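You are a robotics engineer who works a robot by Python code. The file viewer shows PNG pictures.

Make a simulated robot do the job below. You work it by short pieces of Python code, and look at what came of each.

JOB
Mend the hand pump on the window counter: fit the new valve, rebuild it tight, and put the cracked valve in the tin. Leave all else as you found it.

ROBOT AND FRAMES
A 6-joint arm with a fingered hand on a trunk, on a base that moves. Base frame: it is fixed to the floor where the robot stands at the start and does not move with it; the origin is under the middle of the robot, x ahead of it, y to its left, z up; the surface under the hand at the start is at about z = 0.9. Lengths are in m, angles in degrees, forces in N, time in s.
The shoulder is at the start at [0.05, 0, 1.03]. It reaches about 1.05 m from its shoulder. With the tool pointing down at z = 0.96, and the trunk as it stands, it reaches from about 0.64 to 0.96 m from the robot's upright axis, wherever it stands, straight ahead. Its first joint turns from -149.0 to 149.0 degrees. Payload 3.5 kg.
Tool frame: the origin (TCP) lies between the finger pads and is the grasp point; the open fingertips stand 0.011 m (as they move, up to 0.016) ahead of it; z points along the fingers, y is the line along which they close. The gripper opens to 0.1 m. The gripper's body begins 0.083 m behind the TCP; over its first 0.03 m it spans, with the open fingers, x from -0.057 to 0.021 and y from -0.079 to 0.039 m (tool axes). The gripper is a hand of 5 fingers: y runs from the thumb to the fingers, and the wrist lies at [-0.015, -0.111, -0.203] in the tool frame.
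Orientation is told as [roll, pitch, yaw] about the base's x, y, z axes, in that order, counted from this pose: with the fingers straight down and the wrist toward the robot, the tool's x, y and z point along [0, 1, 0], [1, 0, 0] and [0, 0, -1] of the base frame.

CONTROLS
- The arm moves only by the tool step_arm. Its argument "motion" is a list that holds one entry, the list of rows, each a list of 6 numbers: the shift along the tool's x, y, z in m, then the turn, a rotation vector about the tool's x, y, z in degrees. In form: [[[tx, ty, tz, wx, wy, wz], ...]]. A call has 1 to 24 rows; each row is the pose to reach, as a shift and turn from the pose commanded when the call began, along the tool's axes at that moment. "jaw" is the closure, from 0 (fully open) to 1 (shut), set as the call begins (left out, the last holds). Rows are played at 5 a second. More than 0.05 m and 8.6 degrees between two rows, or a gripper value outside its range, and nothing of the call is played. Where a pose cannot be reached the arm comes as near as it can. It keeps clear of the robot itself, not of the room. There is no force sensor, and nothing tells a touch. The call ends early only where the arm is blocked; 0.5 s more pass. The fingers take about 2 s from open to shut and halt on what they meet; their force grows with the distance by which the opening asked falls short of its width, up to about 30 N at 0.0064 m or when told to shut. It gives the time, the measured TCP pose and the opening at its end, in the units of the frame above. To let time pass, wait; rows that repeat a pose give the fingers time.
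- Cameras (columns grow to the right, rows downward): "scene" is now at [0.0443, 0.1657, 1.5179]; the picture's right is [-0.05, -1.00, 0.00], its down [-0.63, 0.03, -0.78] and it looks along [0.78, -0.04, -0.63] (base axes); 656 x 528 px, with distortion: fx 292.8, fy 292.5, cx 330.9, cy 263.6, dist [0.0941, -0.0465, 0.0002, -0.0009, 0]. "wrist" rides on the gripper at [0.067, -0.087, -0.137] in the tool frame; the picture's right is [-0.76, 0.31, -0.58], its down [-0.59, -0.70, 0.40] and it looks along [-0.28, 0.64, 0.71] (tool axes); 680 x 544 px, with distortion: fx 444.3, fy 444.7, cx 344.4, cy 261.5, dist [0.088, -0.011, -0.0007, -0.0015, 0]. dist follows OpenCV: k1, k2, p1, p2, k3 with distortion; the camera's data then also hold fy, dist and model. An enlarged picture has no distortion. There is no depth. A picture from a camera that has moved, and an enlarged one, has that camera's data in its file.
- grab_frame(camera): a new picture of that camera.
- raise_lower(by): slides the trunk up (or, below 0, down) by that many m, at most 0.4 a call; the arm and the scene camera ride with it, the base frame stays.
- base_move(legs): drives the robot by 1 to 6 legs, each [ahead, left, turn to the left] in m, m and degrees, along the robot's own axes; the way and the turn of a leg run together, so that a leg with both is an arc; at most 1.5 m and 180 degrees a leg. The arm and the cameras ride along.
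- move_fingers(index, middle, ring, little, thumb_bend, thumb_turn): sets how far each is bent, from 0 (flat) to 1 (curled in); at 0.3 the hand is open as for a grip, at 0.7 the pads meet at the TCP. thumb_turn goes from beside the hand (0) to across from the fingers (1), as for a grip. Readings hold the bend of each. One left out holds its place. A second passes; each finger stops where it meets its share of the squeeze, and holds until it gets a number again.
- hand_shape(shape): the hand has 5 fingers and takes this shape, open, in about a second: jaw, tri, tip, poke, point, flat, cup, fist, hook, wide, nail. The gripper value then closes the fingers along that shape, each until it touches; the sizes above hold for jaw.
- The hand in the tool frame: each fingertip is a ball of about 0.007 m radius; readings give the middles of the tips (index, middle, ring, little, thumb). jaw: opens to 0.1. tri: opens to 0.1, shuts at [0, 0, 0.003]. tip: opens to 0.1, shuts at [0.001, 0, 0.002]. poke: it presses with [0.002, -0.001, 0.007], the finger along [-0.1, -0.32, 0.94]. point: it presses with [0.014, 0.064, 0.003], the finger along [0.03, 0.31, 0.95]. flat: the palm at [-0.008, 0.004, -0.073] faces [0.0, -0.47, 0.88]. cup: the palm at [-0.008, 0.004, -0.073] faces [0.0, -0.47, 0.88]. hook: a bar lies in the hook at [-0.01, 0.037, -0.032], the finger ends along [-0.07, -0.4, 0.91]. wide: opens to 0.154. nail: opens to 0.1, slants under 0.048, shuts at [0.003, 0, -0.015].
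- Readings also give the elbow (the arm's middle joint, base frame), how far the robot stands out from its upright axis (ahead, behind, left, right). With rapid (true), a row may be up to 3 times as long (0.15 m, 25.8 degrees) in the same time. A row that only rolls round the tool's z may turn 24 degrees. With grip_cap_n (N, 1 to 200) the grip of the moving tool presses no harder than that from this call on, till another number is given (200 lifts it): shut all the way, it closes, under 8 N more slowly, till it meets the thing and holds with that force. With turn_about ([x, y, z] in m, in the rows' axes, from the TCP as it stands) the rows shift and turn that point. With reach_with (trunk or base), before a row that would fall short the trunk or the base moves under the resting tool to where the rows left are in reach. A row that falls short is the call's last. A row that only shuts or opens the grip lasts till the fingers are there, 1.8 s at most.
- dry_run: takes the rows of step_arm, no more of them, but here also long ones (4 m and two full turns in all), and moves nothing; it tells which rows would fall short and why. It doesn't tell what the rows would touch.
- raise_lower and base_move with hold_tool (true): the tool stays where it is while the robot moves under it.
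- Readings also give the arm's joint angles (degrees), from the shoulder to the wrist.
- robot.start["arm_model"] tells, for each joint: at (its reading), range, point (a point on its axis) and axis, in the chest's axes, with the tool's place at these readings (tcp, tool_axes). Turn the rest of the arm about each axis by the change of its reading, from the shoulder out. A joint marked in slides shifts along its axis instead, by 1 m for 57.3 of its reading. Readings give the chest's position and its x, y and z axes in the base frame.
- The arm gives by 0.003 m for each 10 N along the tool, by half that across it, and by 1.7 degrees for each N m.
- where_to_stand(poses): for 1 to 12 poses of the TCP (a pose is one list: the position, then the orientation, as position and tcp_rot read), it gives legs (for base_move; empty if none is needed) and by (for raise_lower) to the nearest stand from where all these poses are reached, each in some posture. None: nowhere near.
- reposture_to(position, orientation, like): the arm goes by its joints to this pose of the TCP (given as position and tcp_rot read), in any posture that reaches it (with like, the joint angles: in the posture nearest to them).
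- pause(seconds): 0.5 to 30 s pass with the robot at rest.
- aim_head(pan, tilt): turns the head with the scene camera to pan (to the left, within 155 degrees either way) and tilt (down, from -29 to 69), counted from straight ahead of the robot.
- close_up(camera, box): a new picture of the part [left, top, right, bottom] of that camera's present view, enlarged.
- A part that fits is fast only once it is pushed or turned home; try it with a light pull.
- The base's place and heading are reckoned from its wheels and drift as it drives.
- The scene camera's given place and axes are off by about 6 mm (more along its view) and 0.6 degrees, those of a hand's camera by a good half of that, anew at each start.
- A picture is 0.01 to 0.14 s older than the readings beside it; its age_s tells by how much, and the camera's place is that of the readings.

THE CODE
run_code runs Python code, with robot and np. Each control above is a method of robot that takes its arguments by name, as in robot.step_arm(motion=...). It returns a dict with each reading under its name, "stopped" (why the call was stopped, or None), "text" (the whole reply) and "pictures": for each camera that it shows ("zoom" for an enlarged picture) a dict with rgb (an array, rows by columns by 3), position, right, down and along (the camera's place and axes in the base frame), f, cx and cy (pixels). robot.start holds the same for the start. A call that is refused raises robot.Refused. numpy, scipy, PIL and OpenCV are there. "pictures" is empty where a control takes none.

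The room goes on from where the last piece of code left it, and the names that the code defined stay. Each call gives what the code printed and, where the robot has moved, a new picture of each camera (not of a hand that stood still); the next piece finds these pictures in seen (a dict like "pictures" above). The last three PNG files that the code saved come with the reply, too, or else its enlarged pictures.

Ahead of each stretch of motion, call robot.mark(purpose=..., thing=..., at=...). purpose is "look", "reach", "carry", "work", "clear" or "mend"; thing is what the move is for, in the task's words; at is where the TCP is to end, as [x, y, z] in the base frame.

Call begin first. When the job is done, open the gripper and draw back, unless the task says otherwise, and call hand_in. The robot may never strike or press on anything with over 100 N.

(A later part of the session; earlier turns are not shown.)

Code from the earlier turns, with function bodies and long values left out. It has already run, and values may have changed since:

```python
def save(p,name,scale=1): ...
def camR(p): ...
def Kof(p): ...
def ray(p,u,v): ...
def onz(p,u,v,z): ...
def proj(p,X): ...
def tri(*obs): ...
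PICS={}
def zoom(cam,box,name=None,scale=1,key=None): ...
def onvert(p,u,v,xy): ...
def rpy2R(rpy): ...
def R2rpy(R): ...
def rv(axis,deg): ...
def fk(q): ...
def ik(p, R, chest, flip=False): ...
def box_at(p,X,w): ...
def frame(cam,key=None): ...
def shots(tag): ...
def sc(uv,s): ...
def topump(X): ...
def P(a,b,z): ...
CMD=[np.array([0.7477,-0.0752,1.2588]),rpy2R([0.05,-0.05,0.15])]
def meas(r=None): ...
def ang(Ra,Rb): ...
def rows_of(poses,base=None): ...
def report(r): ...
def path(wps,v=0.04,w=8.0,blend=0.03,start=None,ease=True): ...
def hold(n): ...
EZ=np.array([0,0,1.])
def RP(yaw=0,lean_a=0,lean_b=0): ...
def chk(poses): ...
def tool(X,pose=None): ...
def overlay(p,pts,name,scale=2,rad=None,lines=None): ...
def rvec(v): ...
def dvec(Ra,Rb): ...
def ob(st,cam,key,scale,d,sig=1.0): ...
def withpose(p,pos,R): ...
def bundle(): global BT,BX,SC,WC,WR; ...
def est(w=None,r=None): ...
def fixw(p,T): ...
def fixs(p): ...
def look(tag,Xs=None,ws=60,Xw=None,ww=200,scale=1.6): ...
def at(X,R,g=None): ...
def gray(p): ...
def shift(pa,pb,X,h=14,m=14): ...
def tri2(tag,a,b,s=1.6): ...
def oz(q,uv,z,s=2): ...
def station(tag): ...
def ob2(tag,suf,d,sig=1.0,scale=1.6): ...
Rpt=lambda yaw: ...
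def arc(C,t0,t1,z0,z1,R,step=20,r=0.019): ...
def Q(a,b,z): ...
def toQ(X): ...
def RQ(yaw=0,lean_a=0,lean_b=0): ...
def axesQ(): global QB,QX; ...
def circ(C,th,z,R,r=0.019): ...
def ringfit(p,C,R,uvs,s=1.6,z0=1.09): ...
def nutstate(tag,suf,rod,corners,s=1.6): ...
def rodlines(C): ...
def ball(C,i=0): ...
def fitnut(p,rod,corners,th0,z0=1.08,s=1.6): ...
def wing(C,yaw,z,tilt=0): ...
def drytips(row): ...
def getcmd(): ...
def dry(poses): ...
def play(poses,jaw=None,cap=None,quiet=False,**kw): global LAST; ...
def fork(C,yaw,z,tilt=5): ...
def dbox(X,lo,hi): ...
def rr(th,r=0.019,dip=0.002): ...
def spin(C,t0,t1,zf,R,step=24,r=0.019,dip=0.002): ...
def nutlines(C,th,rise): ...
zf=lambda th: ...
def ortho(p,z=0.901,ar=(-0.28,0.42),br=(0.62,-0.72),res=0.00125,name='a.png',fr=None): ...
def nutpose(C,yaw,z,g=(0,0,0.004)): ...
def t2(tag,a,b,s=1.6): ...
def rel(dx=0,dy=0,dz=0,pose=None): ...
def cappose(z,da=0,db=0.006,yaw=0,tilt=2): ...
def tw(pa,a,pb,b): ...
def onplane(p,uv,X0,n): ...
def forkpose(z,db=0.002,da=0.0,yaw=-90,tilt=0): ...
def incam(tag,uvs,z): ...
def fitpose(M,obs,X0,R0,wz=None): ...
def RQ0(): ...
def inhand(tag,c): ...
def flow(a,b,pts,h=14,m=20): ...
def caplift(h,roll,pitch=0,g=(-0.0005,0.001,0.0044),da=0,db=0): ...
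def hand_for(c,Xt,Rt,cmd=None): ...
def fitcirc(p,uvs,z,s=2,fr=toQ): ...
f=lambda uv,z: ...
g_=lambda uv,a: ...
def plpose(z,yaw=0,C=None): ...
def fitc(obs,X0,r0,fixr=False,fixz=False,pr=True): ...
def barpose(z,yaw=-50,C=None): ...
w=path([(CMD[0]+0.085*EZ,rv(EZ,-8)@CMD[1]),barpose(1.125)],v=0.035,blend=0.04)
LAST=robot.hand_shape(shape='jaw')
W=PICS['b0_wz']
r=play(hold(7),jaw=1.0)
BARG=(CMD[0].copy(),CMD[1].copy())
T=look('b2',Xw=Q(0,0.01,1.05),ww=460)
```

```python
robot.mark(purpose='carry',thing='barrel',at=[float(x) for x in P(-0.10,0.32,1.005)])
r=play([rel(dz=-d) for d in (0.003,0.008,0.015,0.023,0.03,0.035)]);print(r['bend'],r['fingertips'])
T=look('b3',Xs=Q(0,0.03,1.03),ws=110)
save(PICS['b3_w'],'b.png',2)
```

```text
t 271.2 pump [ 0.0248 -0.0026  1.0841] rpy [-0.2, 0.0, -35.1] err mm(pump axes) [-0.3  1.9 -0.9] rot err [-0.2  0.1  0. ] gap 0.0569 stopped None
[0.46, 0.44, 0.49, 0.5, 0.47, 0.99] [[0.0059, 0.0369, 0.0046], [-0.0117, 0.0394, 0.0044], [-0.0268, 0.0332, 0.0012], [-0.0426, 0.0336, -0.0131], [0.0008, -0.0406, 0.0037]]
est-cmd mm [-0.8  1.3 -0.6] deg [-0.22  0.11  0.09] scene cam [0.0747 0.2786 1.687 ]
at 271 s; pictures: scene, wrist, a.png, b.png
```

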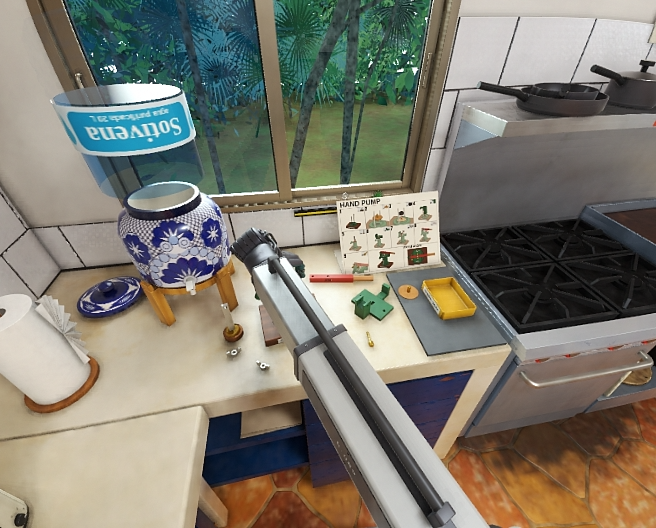

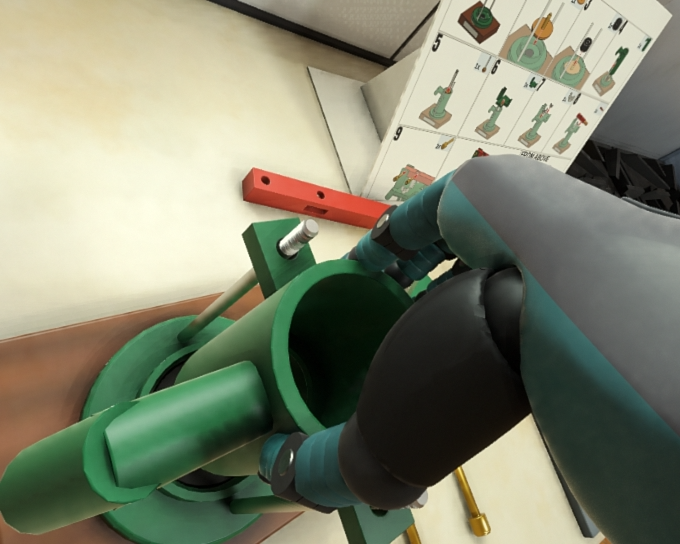

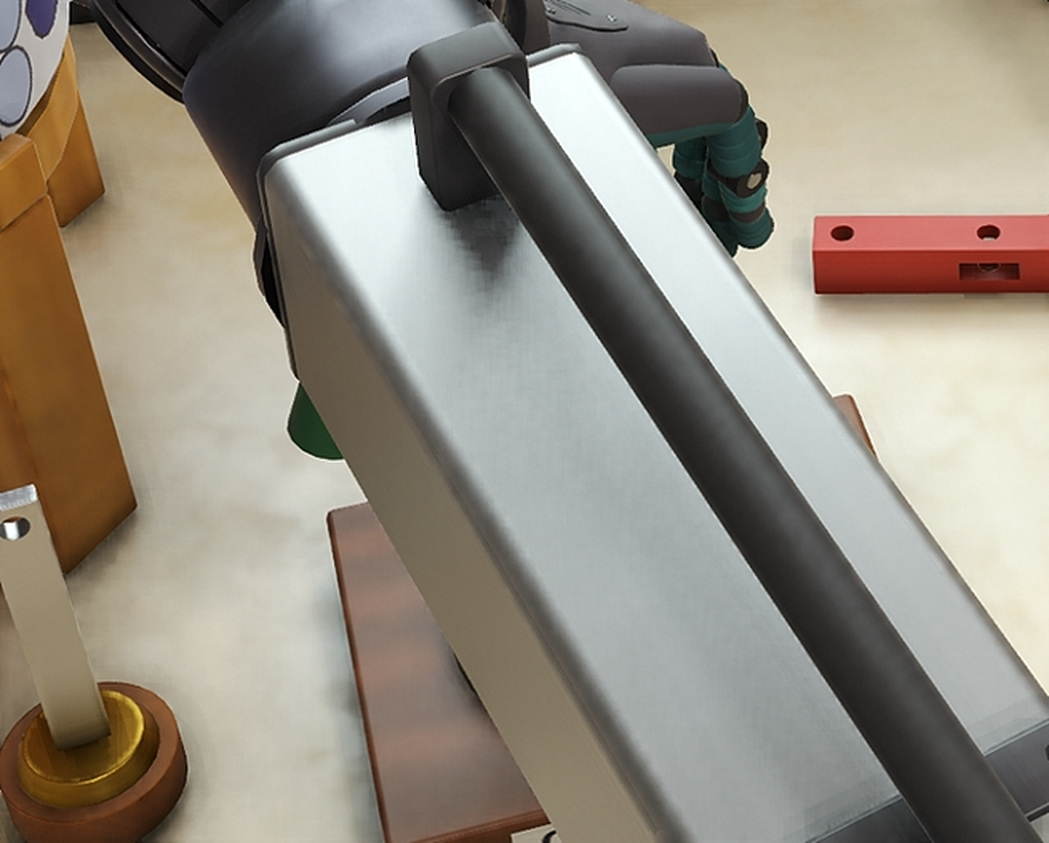

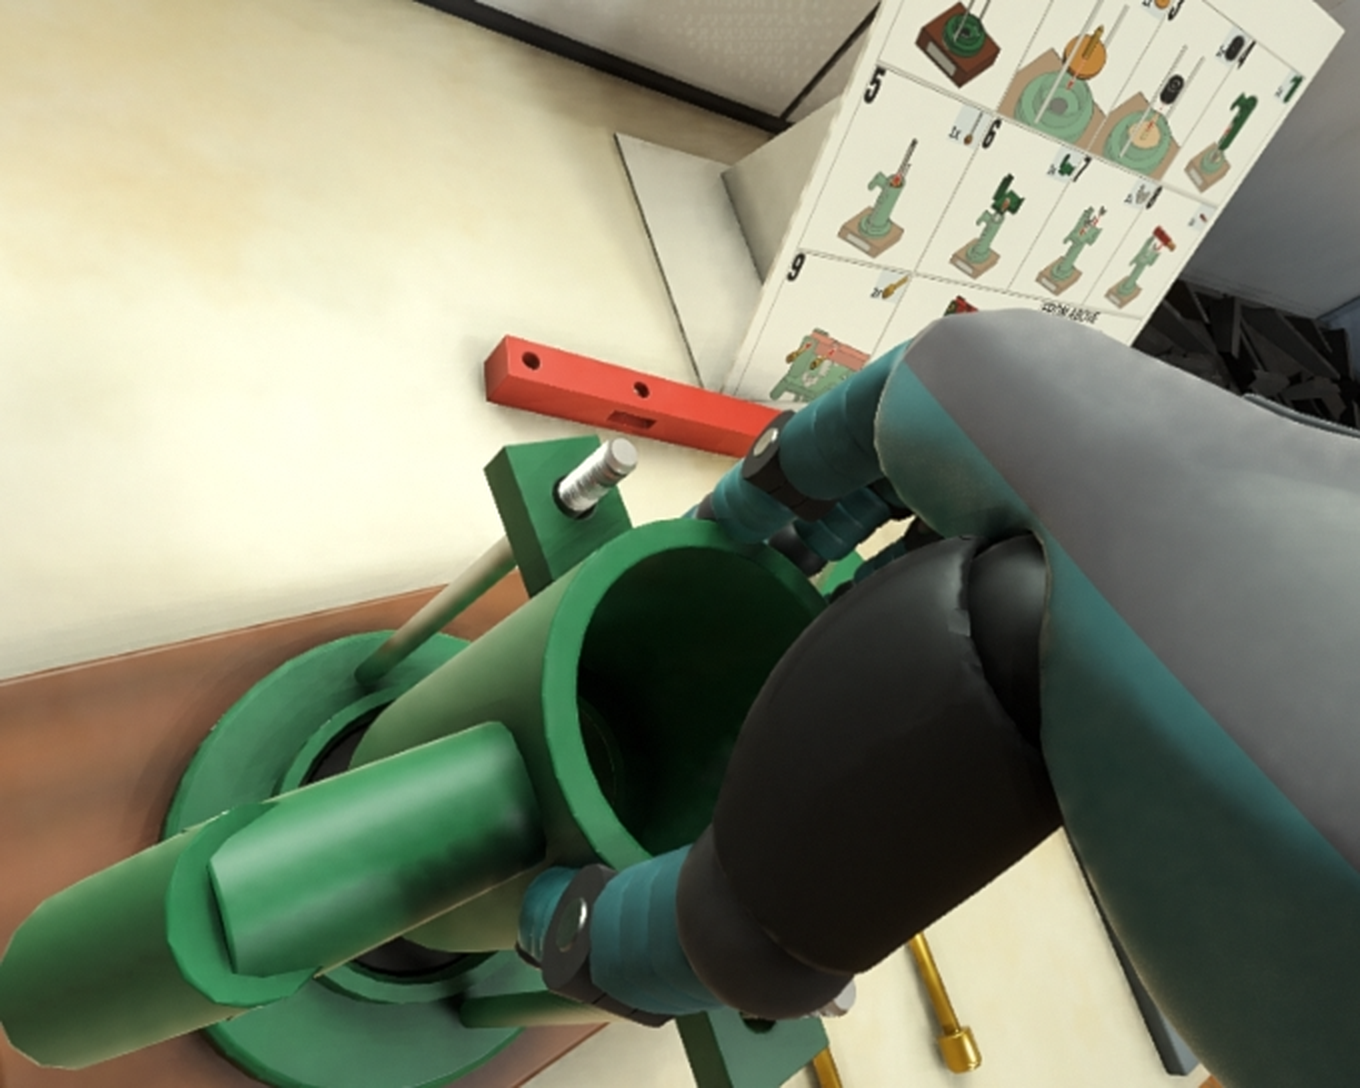

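```python
R=CMD[1].copy();p0=BARG[0]
w=path([(p0+0.14*EZ,R),(p0+0.14*EZ+0.07*QB,R),(P(-0.11,0.30,1.16),R),(P(-0.11,0.30,1.016),R)],v=0.026,blend=[0.02,0.03,0.05])
w=[rel(dz=-d) for d in (0.008,0.02,0.034)]+[x for x in w if x[0][2]>CMD[0][2]+0.045 or np.linalg.norm((x[0]-p0)[:2])>0.01]
print(len(w));r=play(w);print(r['fingertips'])
T=look('b4',Xs=Q(0,0,0.97),ws=70,scale=2)
save(PICS['b4_w'],'b.png',2)
```

```text
25
t 277.6 pump [-0.1101  0.3     1.016 ] rpy [-0.2, 0.1, -35.2] err mm(pump axes) [-0.1  0.  -0. ] rot err [-0.1  0.2 -0. ] gap 0.0563 stopped None
[[0.0059, 0.0369, 0.0046], [-0.012, 0.0394, 0.0039], [-0.0282, 0.034, 0.0016], [-0.0426, 0.0336, -0.0131], [0.0008, -0.0406, 0.0037]]
est-cmd mm [-0.4 -0.3 -0.4] deg [-0.07  0.2   0.02] scene cam [0.0738 0.2804 1.6868]
at 278 s; pictures: scene, wrist, a.png, b.png
```

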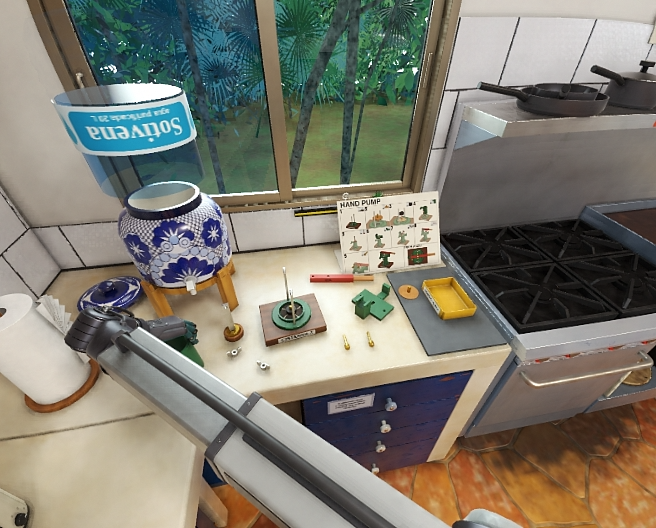

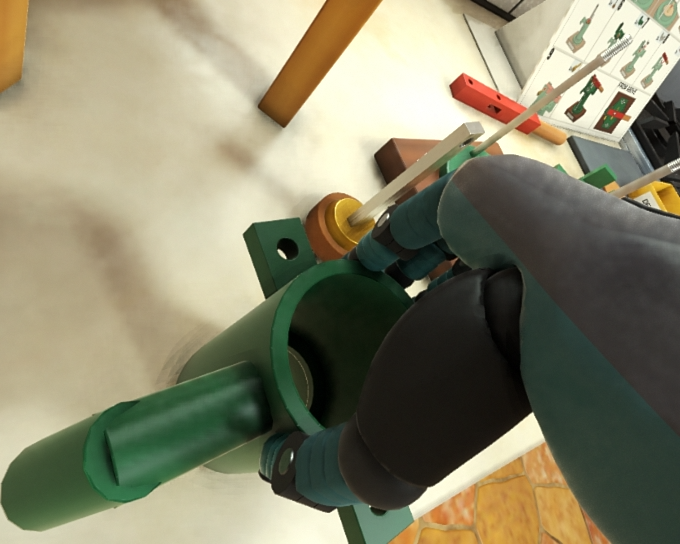

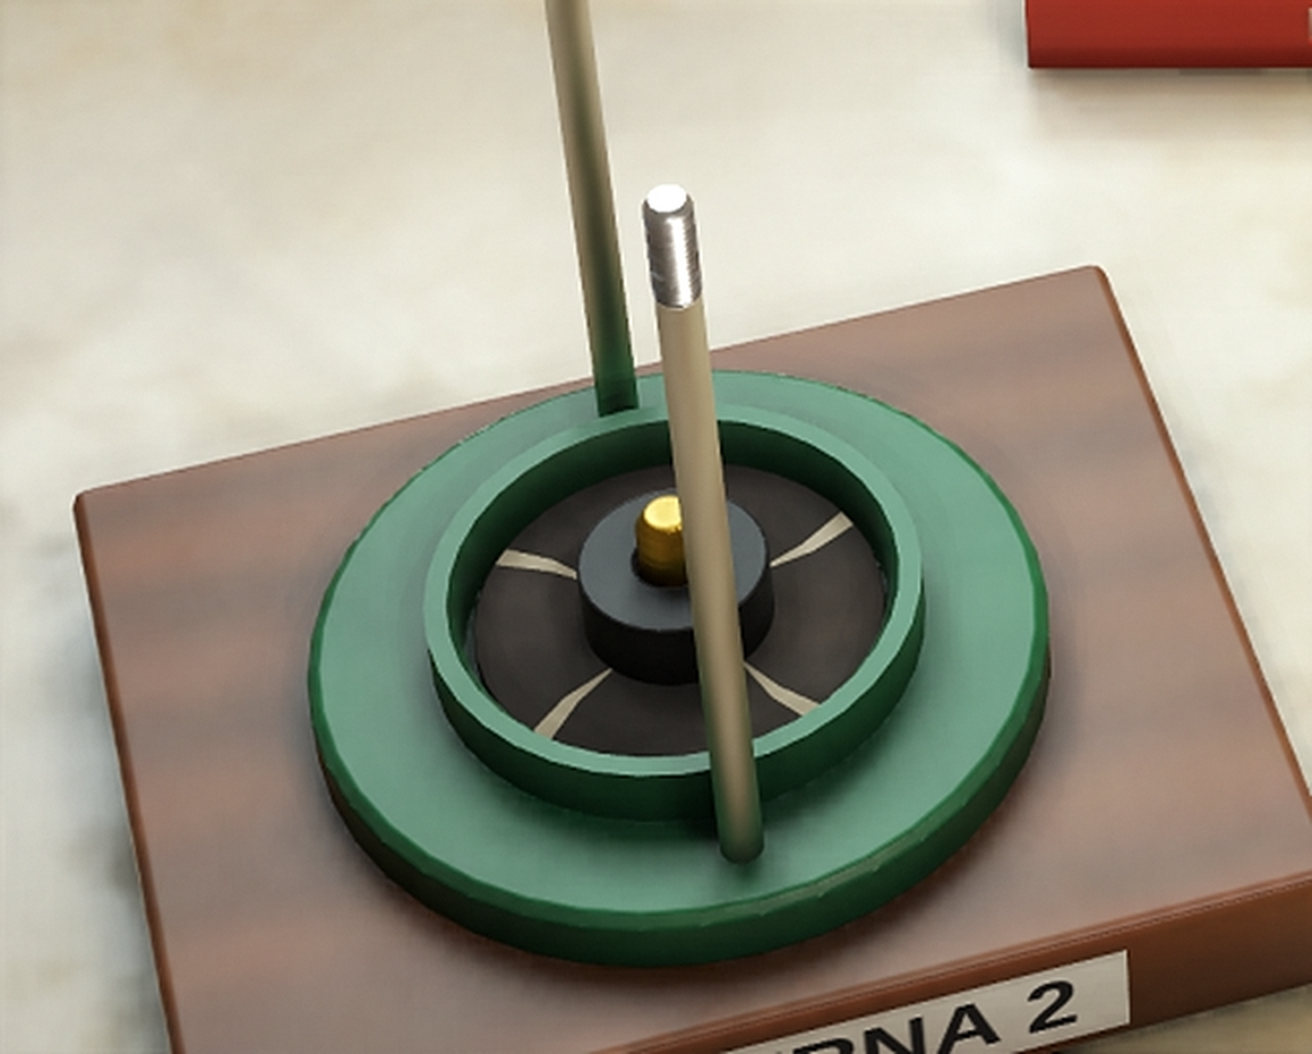

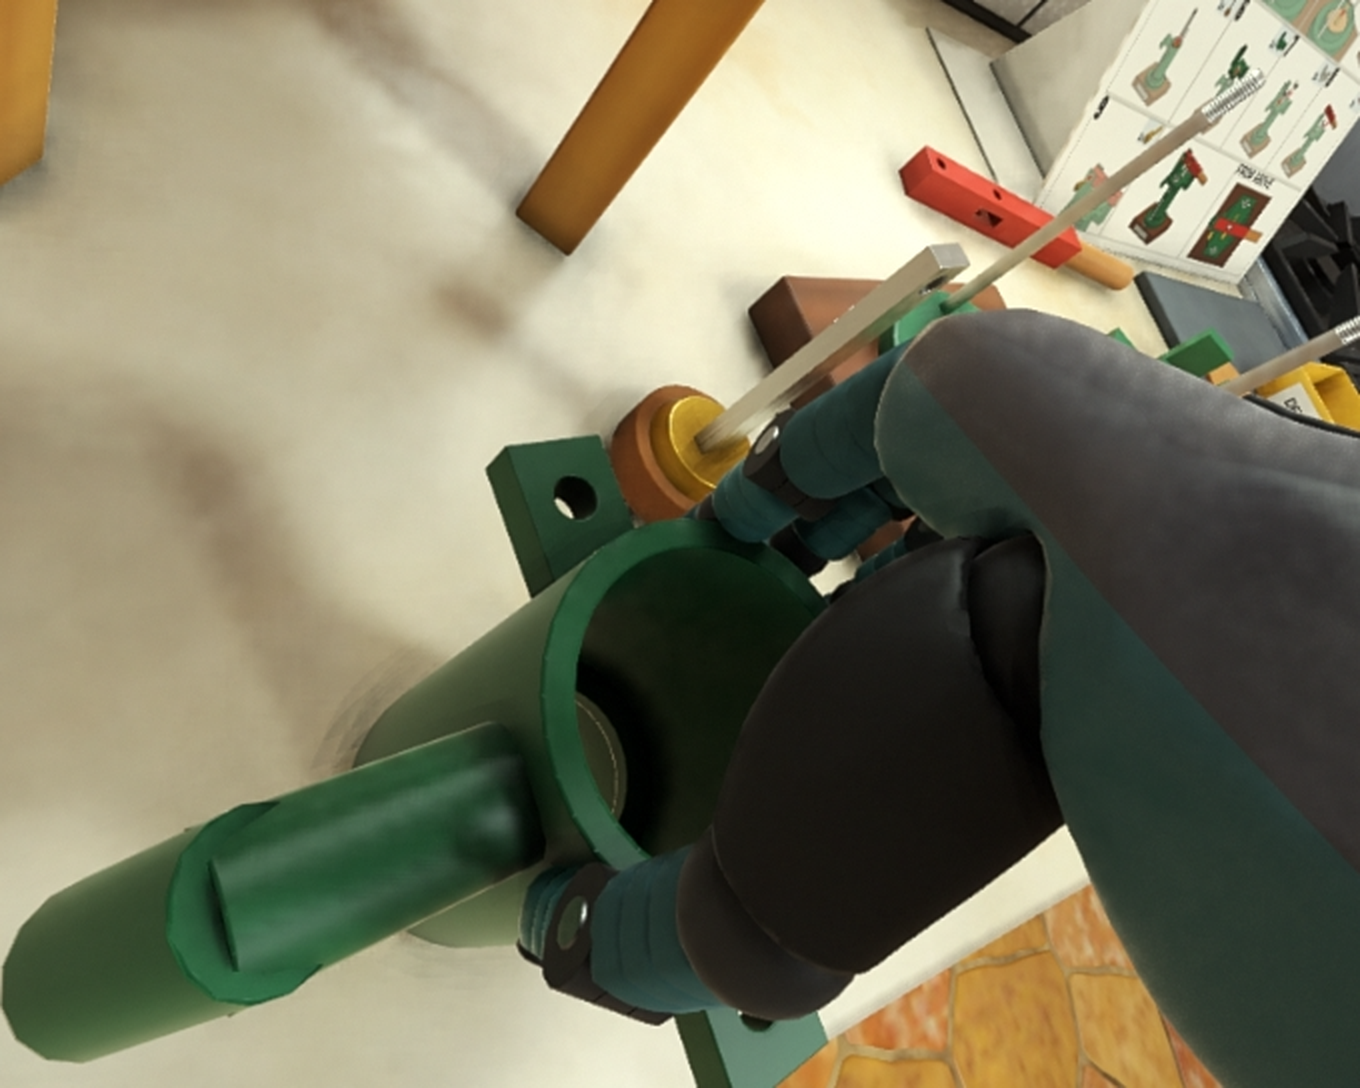

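```python
Rl=CMD[1]@rv([0,1,0],2.0);gb=np.array([-0.005,0,0.10])
c=tool(gb)
r=play([at(c-d*EZ,CMD[1]@rv([0,1,0],2.0*min(1,d/0.007)),gb) for d in (0.004,0.0075,0.010,0.012)])
T=look('b5');print(T[0][2])
print(flow(PICS['b4_w'],PICS['b5_w'],[(243,233),(299,218),(287,248),(107,431),(412,520)]))
```

```text
t 278.6 pump [-0.112   0.2972  1.008 ] rpy [2.0, 0.2, -35.2] err mm(pump axes) [ 0.3 -0.3  3.9] rot err [ 0.1  0.2 -0. ] gap 0.0566 stopped None
est-cmd mm [-0.5 -0.3  3.7] deg [ 0.15  0.15 -0.02] scene cam [0.0733 0.2795 1.6871]
1.007837712434896
[[-0.27  0.23]
 [ 2.29 -0.08]
 [-0.06 -0.02]
 [ 2.    1.64]
 [ 2.09 -0.34]]
at 279 s; pictures: scene, wrist
```

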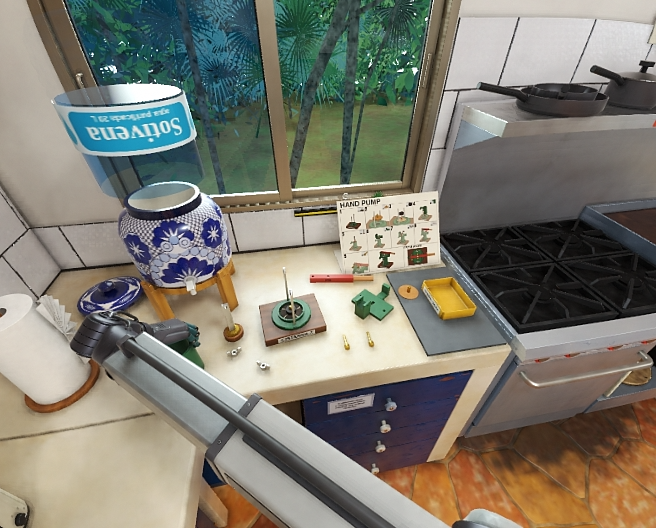

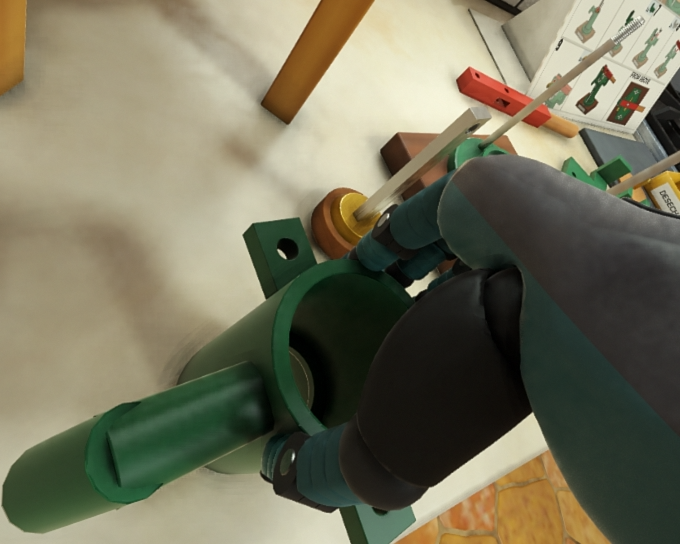

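```python
robot.mark(purpose='clear',thing='barrel',at=[float(x) for x in CMD[0]+0.06*EZ])
r=play([(CMD[0]+0.003*EZ,CMD[1].copy())]*6,jaw=0.0);print(r['fingertips'],r['finger_gap'])
BARP=(CMD[0].copy(),CMD[1].copy())
T=look('b6',Xs=P(0.07,-0.46,0.92),ws=50,scale=2)
save(PICS['b6_w'],'b.png',2)
q=PICS['b4_sz']
f=lambda uv,z:toQ(onz(q,*sc(uv,2),z))
o=f((668,196),1.0965)-np.array([-0.0524,0,1.0965]);print('offset',o)
g_=lambda uv,a:toQ(onplane(q,sc(uv,2),Q(a,0,0),QX))
print('rod feet',g_((741,850),-0.0524+o[0]),g_((617,405),0.0516+o[0]),'stem top',g_((663,511),o[0]))
for z in (0.959,0.961,0.963): fitcirc(q,[(579,575),(769,555),(660,630),(610,616),(620,508),(740,505),(760,588)],z)
for z in (0.944,0.946,0.948): fitcirc(q,[(670,684),(615,668),(588,640),(750,657),(773,620)],z);fitcirc(q,[(474,630),(497,560),(600,483),(760,472),(850,522),(885,590)],z)
for z in (0.95,0.953):fitcirc(q,[(446,615),(900,560),(650,756),(520,725),(820,705),(640,422),(800,440),(510,485)],z)
```

```text
t 281.0 pump [-0.1134  0.298   1.0076] rpy [2.0, 0.2, -35.3] err mm(pump axes) [-1.   0.6  0.5] rot err [ 0.1  0.2 -0.1] gap 0.1001 stopped None
[[0.0058, 0.0563, 0.0002], [-0.0113, 0.0571, 0.0043], [-0.0276, 0.0577, 0.0016], [-0.0429, 0.0525, -0.0207], [-0.0006, -0.0581, 0.0028]] 0.1001
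est-cmd mm [-1.1  0.6  0.7] deg [ 0.09  0.11 -0.04] scene cam [0.0725 0.279  1.6871]
offset [ 0.0008 -0.0021 -0.    ]
rod feet [-0.0516 -0.0012  0.9413] [ 0.0524 -0.002   0.9483] stem top [ 0.0008 -0.0016  0.9725]
z 0.959 centre [ 0.0014 -0.0027] r 0.0167 res [ 0.0003 -0.0001 -0.0002 -0.0001 -0.     -0.0001  0.0003]
z 0.961 centre [-0.0005 -0.0025] r 0.0167 res [ 0.0003 -0.0001 -0.0002 -0.0001 -0.     -0.0001  0.0003]
z 0.963 centre [-0.0023 -0.0023] r 0.0166 res [ 0.0003 -0.0001 -0.0002 -0.0001 -0.     -0.0001  0.0003]
z 0.944 centre [ 0.0027 -0.0027] r 0.0170 res [-0.     -0.0002  0.0002  0.0002 -0.0001]
z 0.944 centre [ 0.0021 -0.0023] r 0.0367 res [-0.0002  0.0002  0.0001 -0.0001 -0.0002  0.0002]
z 0.946 centre [ 0.0009 -0.0025] r 0.0170 res [-0.     -0.0002  0.0002  0.0002 -0.0001]
z 0.946 centre [ 0.0002 -0.0021] r 0.0366 res [-0.0002  0.0002  0.0001 -0.0001 -0.0002  0.0002]
z 0.948 centre [-0.0009 -0.0023] r 0.0169 res [-0.     -0.0002  0.0002  0.0002 -0.0001]
z 0.948 centre [-0.0016 -0.0019] r 0.0365 res [-0.0002  0.0002  0.0001 -0.0001 -0.0002  0.0002]
z 0.95 centre [ 0.0045 -0.0024] r 0.0403 res [ 0.      0.0001 -0.0002  0.0001  0.0001  0.0005 -0.0004 -0.0003]
z 0.953 centre [ 0.0017 -0.002 ] r 0.0402 res [ 0.      0.0001 -0.0002  0.0001  0.0001  0.0005 -0.0004 -0.0003]
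at 281 s; pictures: scene, wrist, a.png, b.png
```

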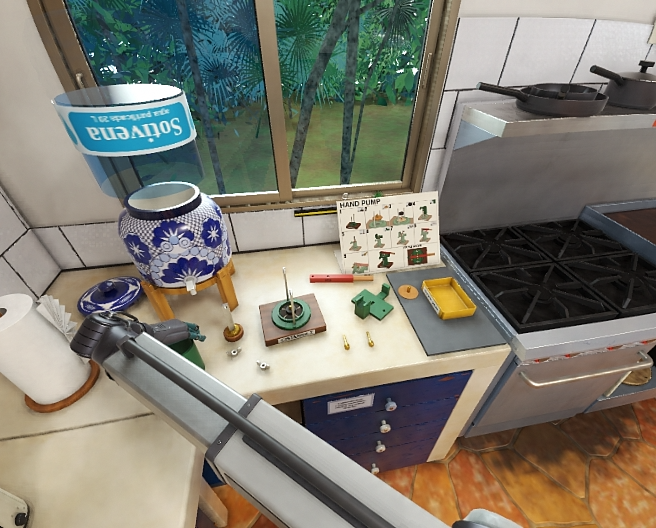

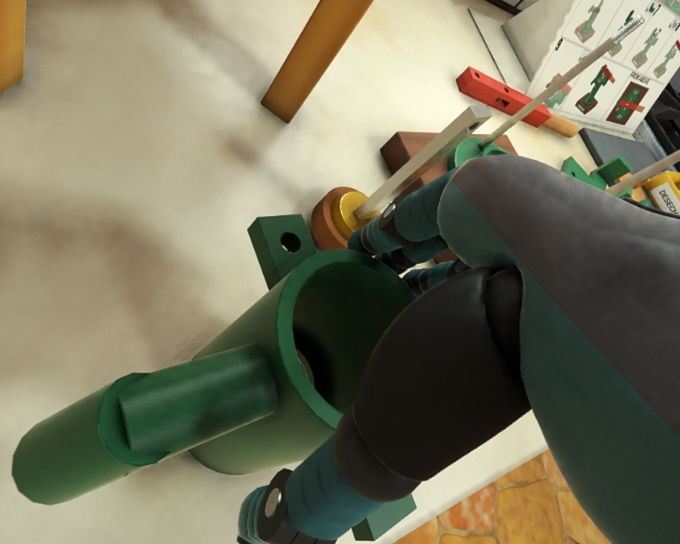

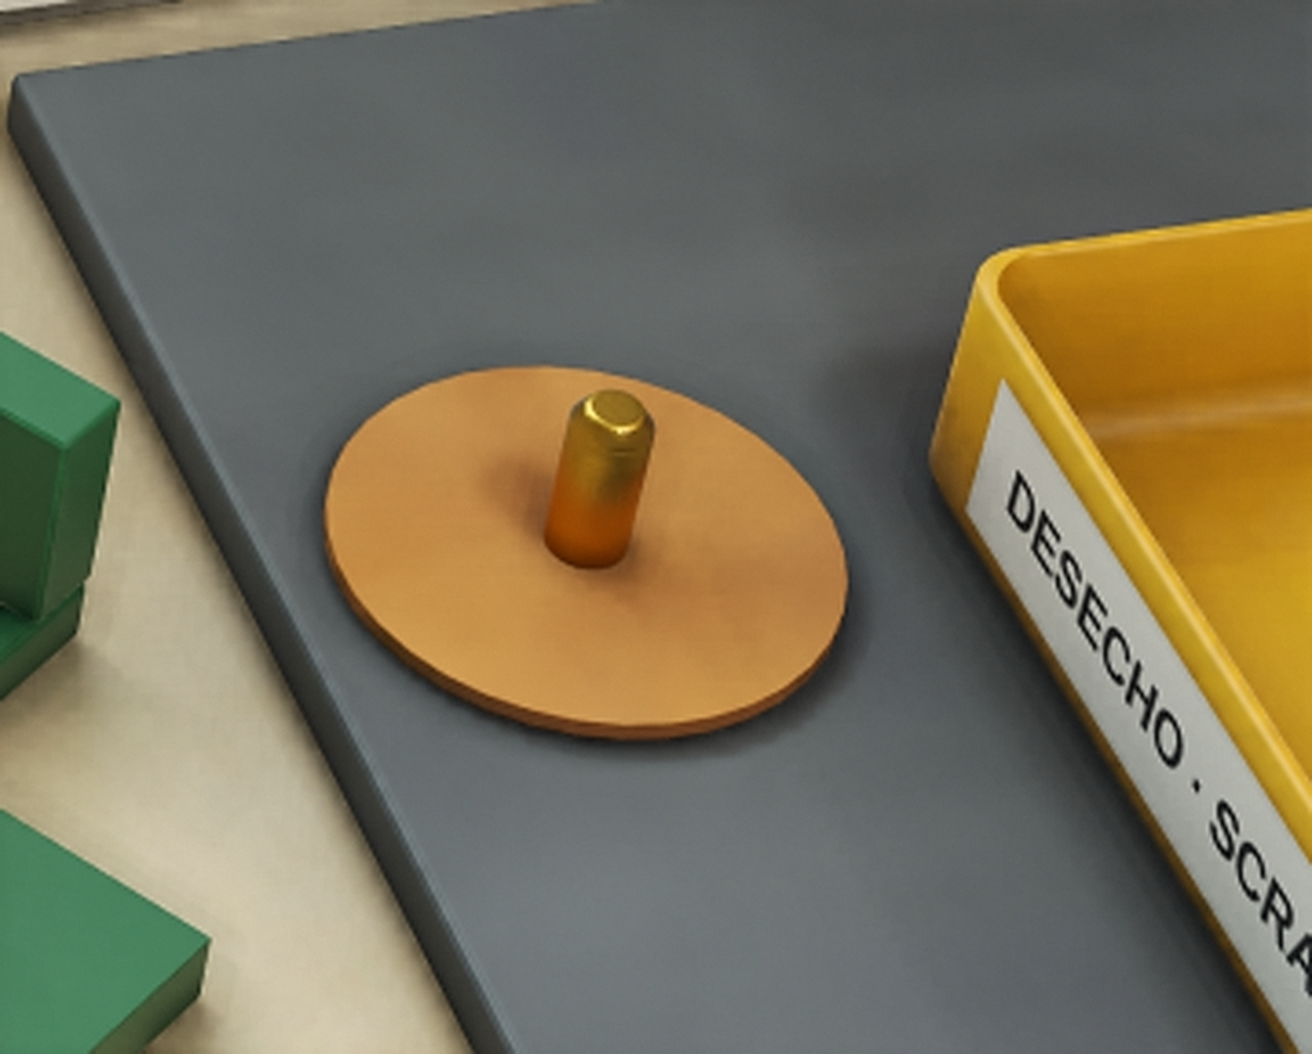

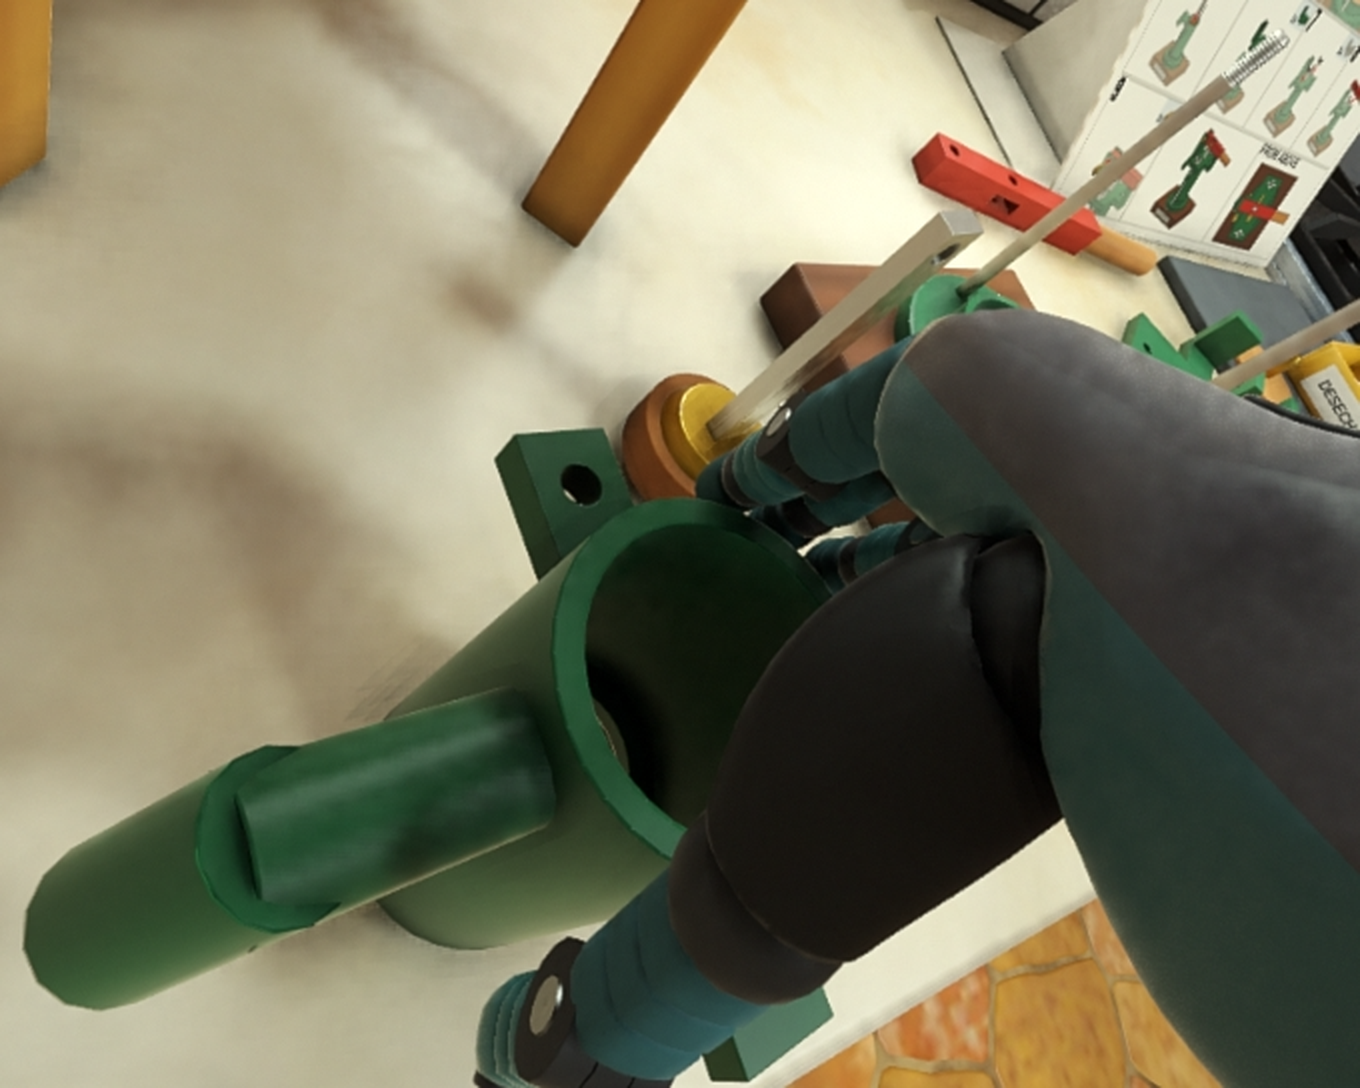

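```python
def ht(tag,a,b,zw=False):
    X,e=tri((PICS[tag+'_sz'],*sc(a,1.6)),((PICS[tag+'_wz'],*sc(b,1.6)) if zw else (PICS[tag+'_w'],*b)));T=PICS[tag+'_w']['T'];return T[1].T@(X-T[0]),e
print('f12 tips',PICS['f12_w']['tips'][0],PICS['f12_w']['tips'][4])
print('thumb IP cap',ht('f12',(694,377),(289,463)))
print('index PIP cap',ht('f12',(313,231),(388,232)))
print('f13 tips',PICS['f13_w']['tips'][0],PICS['f13_w']['tips'][4])
print('thumb IP cap',ht('f13',(655,447),(402,762),True))
print('index PIP cap',ht('f13',(345,317),(384,240)))
print('thumb MCP',ht('f13',(690,305),(385,455)))
print('index DIP',ht('f13',(400,385),(668,180),True))
print('index MCP',ht('f13',(335,165),(470,200)))
save(PICS['f13_w'],'a.png',2)
```

```text
f12 tips [0.0018, 0.0366, 0.004] [-0.0006, -0.037, 0.0026]
thumb IP cap (array([ 0.0088, -0.0478, -0.0177]), [0.0003, 0.0003])
index PIP cap (array([ 0.0117,  0.0373, -0.0332]), [0.0006, 0.0006])
f13 tips [-0.0008, 0.0246, 0.0029] [0.0016, -0.0257, 0.0021]
thumb IP cap (array([ 0.0098, -0.0385, -0.0184]), [0.0001, 0.0001])
index PIP cap (array([ 0.0129,  0.0307, -0.0347]), [0.0006, 0.0006])
thumb MCP (array([ 0.0037, -0.0469, -0.0534]), [0.0002, 0.0002])
index DIP (array([ 0.0016,  0.0278, -0.0094]), [0.0003, 0.0003])
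index MCP (array([ 0.007 ,  0.0314, -0.0698]), [0.0003, 0.0003])
at 281 s; pictures: a.png
```

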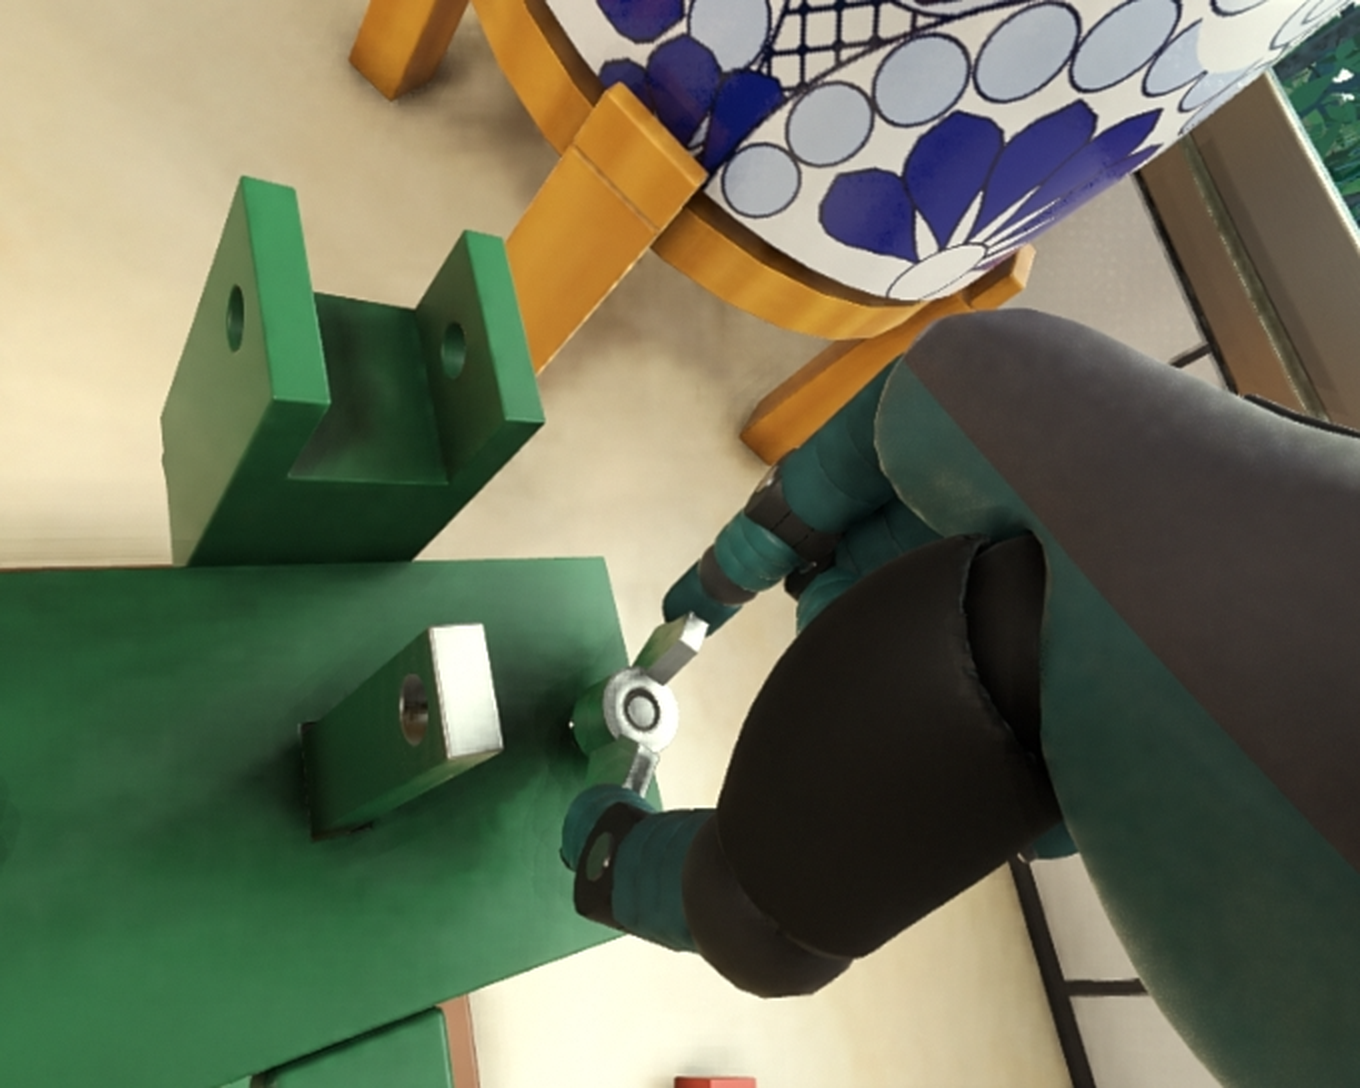

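```python
def tipmodel(h):
    ip=(0,-0.0385-(h-0.0257)*0.82,-0.018);mcp=(0.003,-0.047-(h-0.0257)*0.45,-0.053);pip=(0.004,0.0307+(h-0.0246)*0.55,-0.034)
    C=[('idx',(0.001,h,0.0035),(0.002,h+0.002,-0.0095),.007,.0075),('idx',(0.002,h+0.002,-0.0095),pip,.0075,.0105),('idx',pip,(0.008,0.028,-0.075),.0105,.013),
       ('th',(0,-h,0.003),ip,.008,.0115),('th',ip,mcp,.0115,.012),('thenar',mcp,(0.003,-0.035,-0.08),.012,.02),('thenar',(0.003,-0.035,-0.08),(0.003,-0.03,-0.10),.02,.02),
       ('palm+',(0.008,0.025,-0.08),(0.003,-0.06,-0.13),.015,.018),('palm-',(-0.044,0.015,-0.085),(-0.035,-0.06,-0.13),.014,.018),('palm',(-0.018,0.025,-0.083),(-0.015,-0.06,-0.13),.014,.02),
       ('wrist',(-0.015,-0.075,-0.145),(-0.015,-0.111,-0.203),.036,.045),('cam',(0.069,-0.092,-0.143),(0.069,-0.092,-0.144),.024,.024),('brk',(0.06,-0.09,-0.145),(0,-0.085,-0.155),.012,.012),
       ('mid',(-0.009,0.026,-0.08),(-0.009,0.024,-0.036),.01,.0105),('mid',(-0.009,0.024,-0.036),(-0.009,-0.012,-0.033),.0105,.008),
       ('ring',(-0.028,0.024,-0.08),(-0.026,0.02,-0.039),.01,.0105),('ring',(-0.026,0.02,-0.039),(-0.023,-0.017,-0.041),.0105,.008),
       ('lit',(-0.046,0.018,-0.08),(-0.042,0.014,-0.047),.01,.01),('lit',(-0.042,0.014,-0.047),(-0.033,-0.016,-0.048),.01,.007)]
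    N=[];X=[];Rr=[]
    for n,a,b,r0,r1 in C:
        for t in np.linspace(0,1,9): N.append(n);X.append(np.array(a)*(1-t)+np.array(b)*t);Rr.append(r0*(1-t)+r1*t)
    return np.array(N),np.array(X),np.array(Rr)
def rodclear(pose,h):
    N,X,Rr=tipmodel(h);Xq=np.array([toQ(tool(x,pose)) for x in X]);out=[]
    for a in (-0.0524,0.0516):
        d=np.sqrt((Xq[:,0]-a)**2+Xq[:,1]**2+np.maximum(0,Xq[:,2]-1.0965)**2)-Rr-0.003;i=d.argmin();out.append((round(float(d[i]),4),str(N[i])))
    m=~np.isin(N,['idx','th']);rr_=np.hypot(Xq[:,0],Xq[:,1]);gz=np.where(rr_<0.053,0.953,np.where(rr_<0.075,0.943,0.929));d=(Xq[:,2]-Rr-gz)[m];out.append((round(float(d.min()),4),str(N[m][d.argmin()])))
    return out
def RL(yaw,lean,tilt=0): return RQ(yaw)@rv([0,1,0],lean)@rv([1,0,0],tilt)
res=[]
for yaw in range(-95,71,5):
    for lean in range(-45,46,5):
        pose=at(Q(0,0,0.9565),RL(yaw,lean));c=rodclear(pose,0.03);res.append((min(x[0] for x in c),yaw,lean,c))
for x in sorted(res,reverse=True)[:25]: print(x)
```

```text
(0.0095, -90, -10, [(0.0095, 'palm-'), (0.0096, 'palm+'), (0.0325, 'mid')])
(0.0094, -85, -10, [(0.0103, 'palm-'), (0.0094, 'palm+'), (0.0325, 'mid')])
(0.0093, -80, -10, [(0.0102, 'palm-'), (0.0093, 'palm+'), (0.0325, 'mid')])
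(0.0087, -75, -10, [(0.0103, 'palm-'), (0.0087, 'palm+'), (0.0325, 'mid')])
(0.0087, -95, -10, [(0.0087, 'lit'), (0.0087, 'palm+'), (0.0325, 'mid')])
(0.0081, -10, -45, [(0.01, 'th'), (0.0081, 'idx'), (0.0269, 'mid')])
(0.0078, -10, -40, [(0.0093, 'th'), (0.0078, 'idx'), (0.0287, 'mid')])
(0.0076, -70, -10, [(0.0094, 'palm-'), (0.0076, 'palm+'), (0.0325, 'mid')])
(0.0075, 20, 10, [(0.0082, 'th'), (0.0075, 'idx'), (0.0294, 'mid')])
(0.0074, -10, -35, [(0.0084, 'th'), (0.0074, 'idx'), (0.0301, 'mid')])
(0.0073, 25, 10, [(0.0119, 'th'), (0.0073, 'palm'), (0.0294, 'mid')])
(0.007, -10, -30, [(0.0073, 'th'), (0.007, 'idx'), (0.0312, 'mid')])
(0.0069, -5, -45, [(0.0069, 'th'), (0.0097, 'idx'), (0.0269, 'mid')])
(0.0067, -65, -10, [(0.0087, 'palm-'), (0.0067, 'palm+'), (0.0325, 'mid')])
(0.0065, 10, 40, [(0.0093, 'th'), (0.0065, 'idx'), (0.0085, 'ring')])
(0.0061, 5, 40, [(0.0061, 'th'), (0.0085, 'idx'), (0.0085, 'ring')])
(0.0061, -5, -40, [(0.0061, 'th'), (0.0096, 'idx'), (0.0287, 'mid')])
(0.006, -15, -45, [(0.0127, 'th'), (0.006, 'idx'), (0.0269, 'mid')])
(0.0059, -10, -25, [(0.0059, 'th'), (0.0063, 'idx'), (0.0319, 'mid')])
(0.0058, 10, 35, [(0.0084, 'th'), (0.0058, 'idx'), (0.0125, 'ring')])
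(0.0057, -15, -40, [(0.0123, 'th'), (0.0057, 'idx'), (0.0287, 'mid')])
(0.0052, -15, -35, [(0.0116, 'th'), (0.0052, 'idx'), (0.0301, 'mid')])
(0.0051, 30, 15, [(0.0173, 'th'), (0.0051, 'palm+'), (0.0268, 'ring')])
(0.0051, 25, 5, [(0.0062, 'thenar'), (0.0051, 'palm'), (0.0306, 'mid')])
(0.005, 25, 15, [(0.0136, 'th'), (0.005, 'idx'), (0.0268, 'ring')])
at 281 s; pictures: none, as the robot has not moved
```

```python
RV=RL(21,10)
def vpose(z,da=0,db=0,R=None): return at(Q(da,db,z),RV if R is None else R,(0.0005,0,0.0035))
robot.mark(purpose='reach',thing='valve weight',at=[float(x) for x in vpose(0.9565)[0]])
w=path([(CMD[0]+0.10*EZ,rv(EZ,8)@CMD[1]),vpose(1.125,-0.0005,-0.0005)],v=0.04,blend=0.05)
for p,R in w: print(topump(p),end=' ')
r=play(w)
LAST=robot.hand_shape(shape='tip')
r=play(path([vpose(1.112,-0.0005,-0.0005)],v=0.003),jaw=0.55,cap=10);print(r['fingertips'])
T=look('w0',Xs=Q(0,0,1.04),ws=110,Xw=Q(0,0,1.0),ww=420)
```

```text
[-0.1123  0.2974  1.0288] [-0.1121  0.2967  1.0682] [-0.1044  0.2794  1.1014] [-0.0893  0.2448  1.1108] [-0.0734  0.2088  1.1133] [-0.0576  0.1728  1.1157] [-0.0418  0.1367  1.1182] [-0.0259  0.1007  1.1207] [-0.0101  0.0646  1.1232] [0.0057 0.0286 1.1257] [0.0168 0.0033 1.1275] [ 0.0223 -0.0093  1.1284] t 284.0 pump [ 0.0202 -0.0106  1.127 ] rpy [9.9, -0.2, 35.7] err mm(pump axes) [-2.1 -1.3 -1.4] rot err [ 0.  -0.2 -0.2] gap 0.1001 stopped None
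t 286.6 pump [ 0.0232 -0.0098  1.1152] rpy [9.9, -0.1, 35.5] err mm(pump axes) [ 0.8 -0.5 -0.2] rot err [-0.  -0.1 -0.4] gap 0.0473 stopped None
[[-0.0005, 0.0295, 0.0043], [-0.0091, -0.0119, -0.0321], [-0.0234, -0.0171, -0.0409], [-0.0336, -0.0169, -0.049], [-0.0006, -0.0318, 0.0032]]
est-cmd mm [ 1.2 -0.8 -0.4] deg [-0.01 -0.21 -0.25] scene cam [0.0733 0.2775 1.6872]
at 287 s; pictures: scene, wrist, a.png, b.png
```

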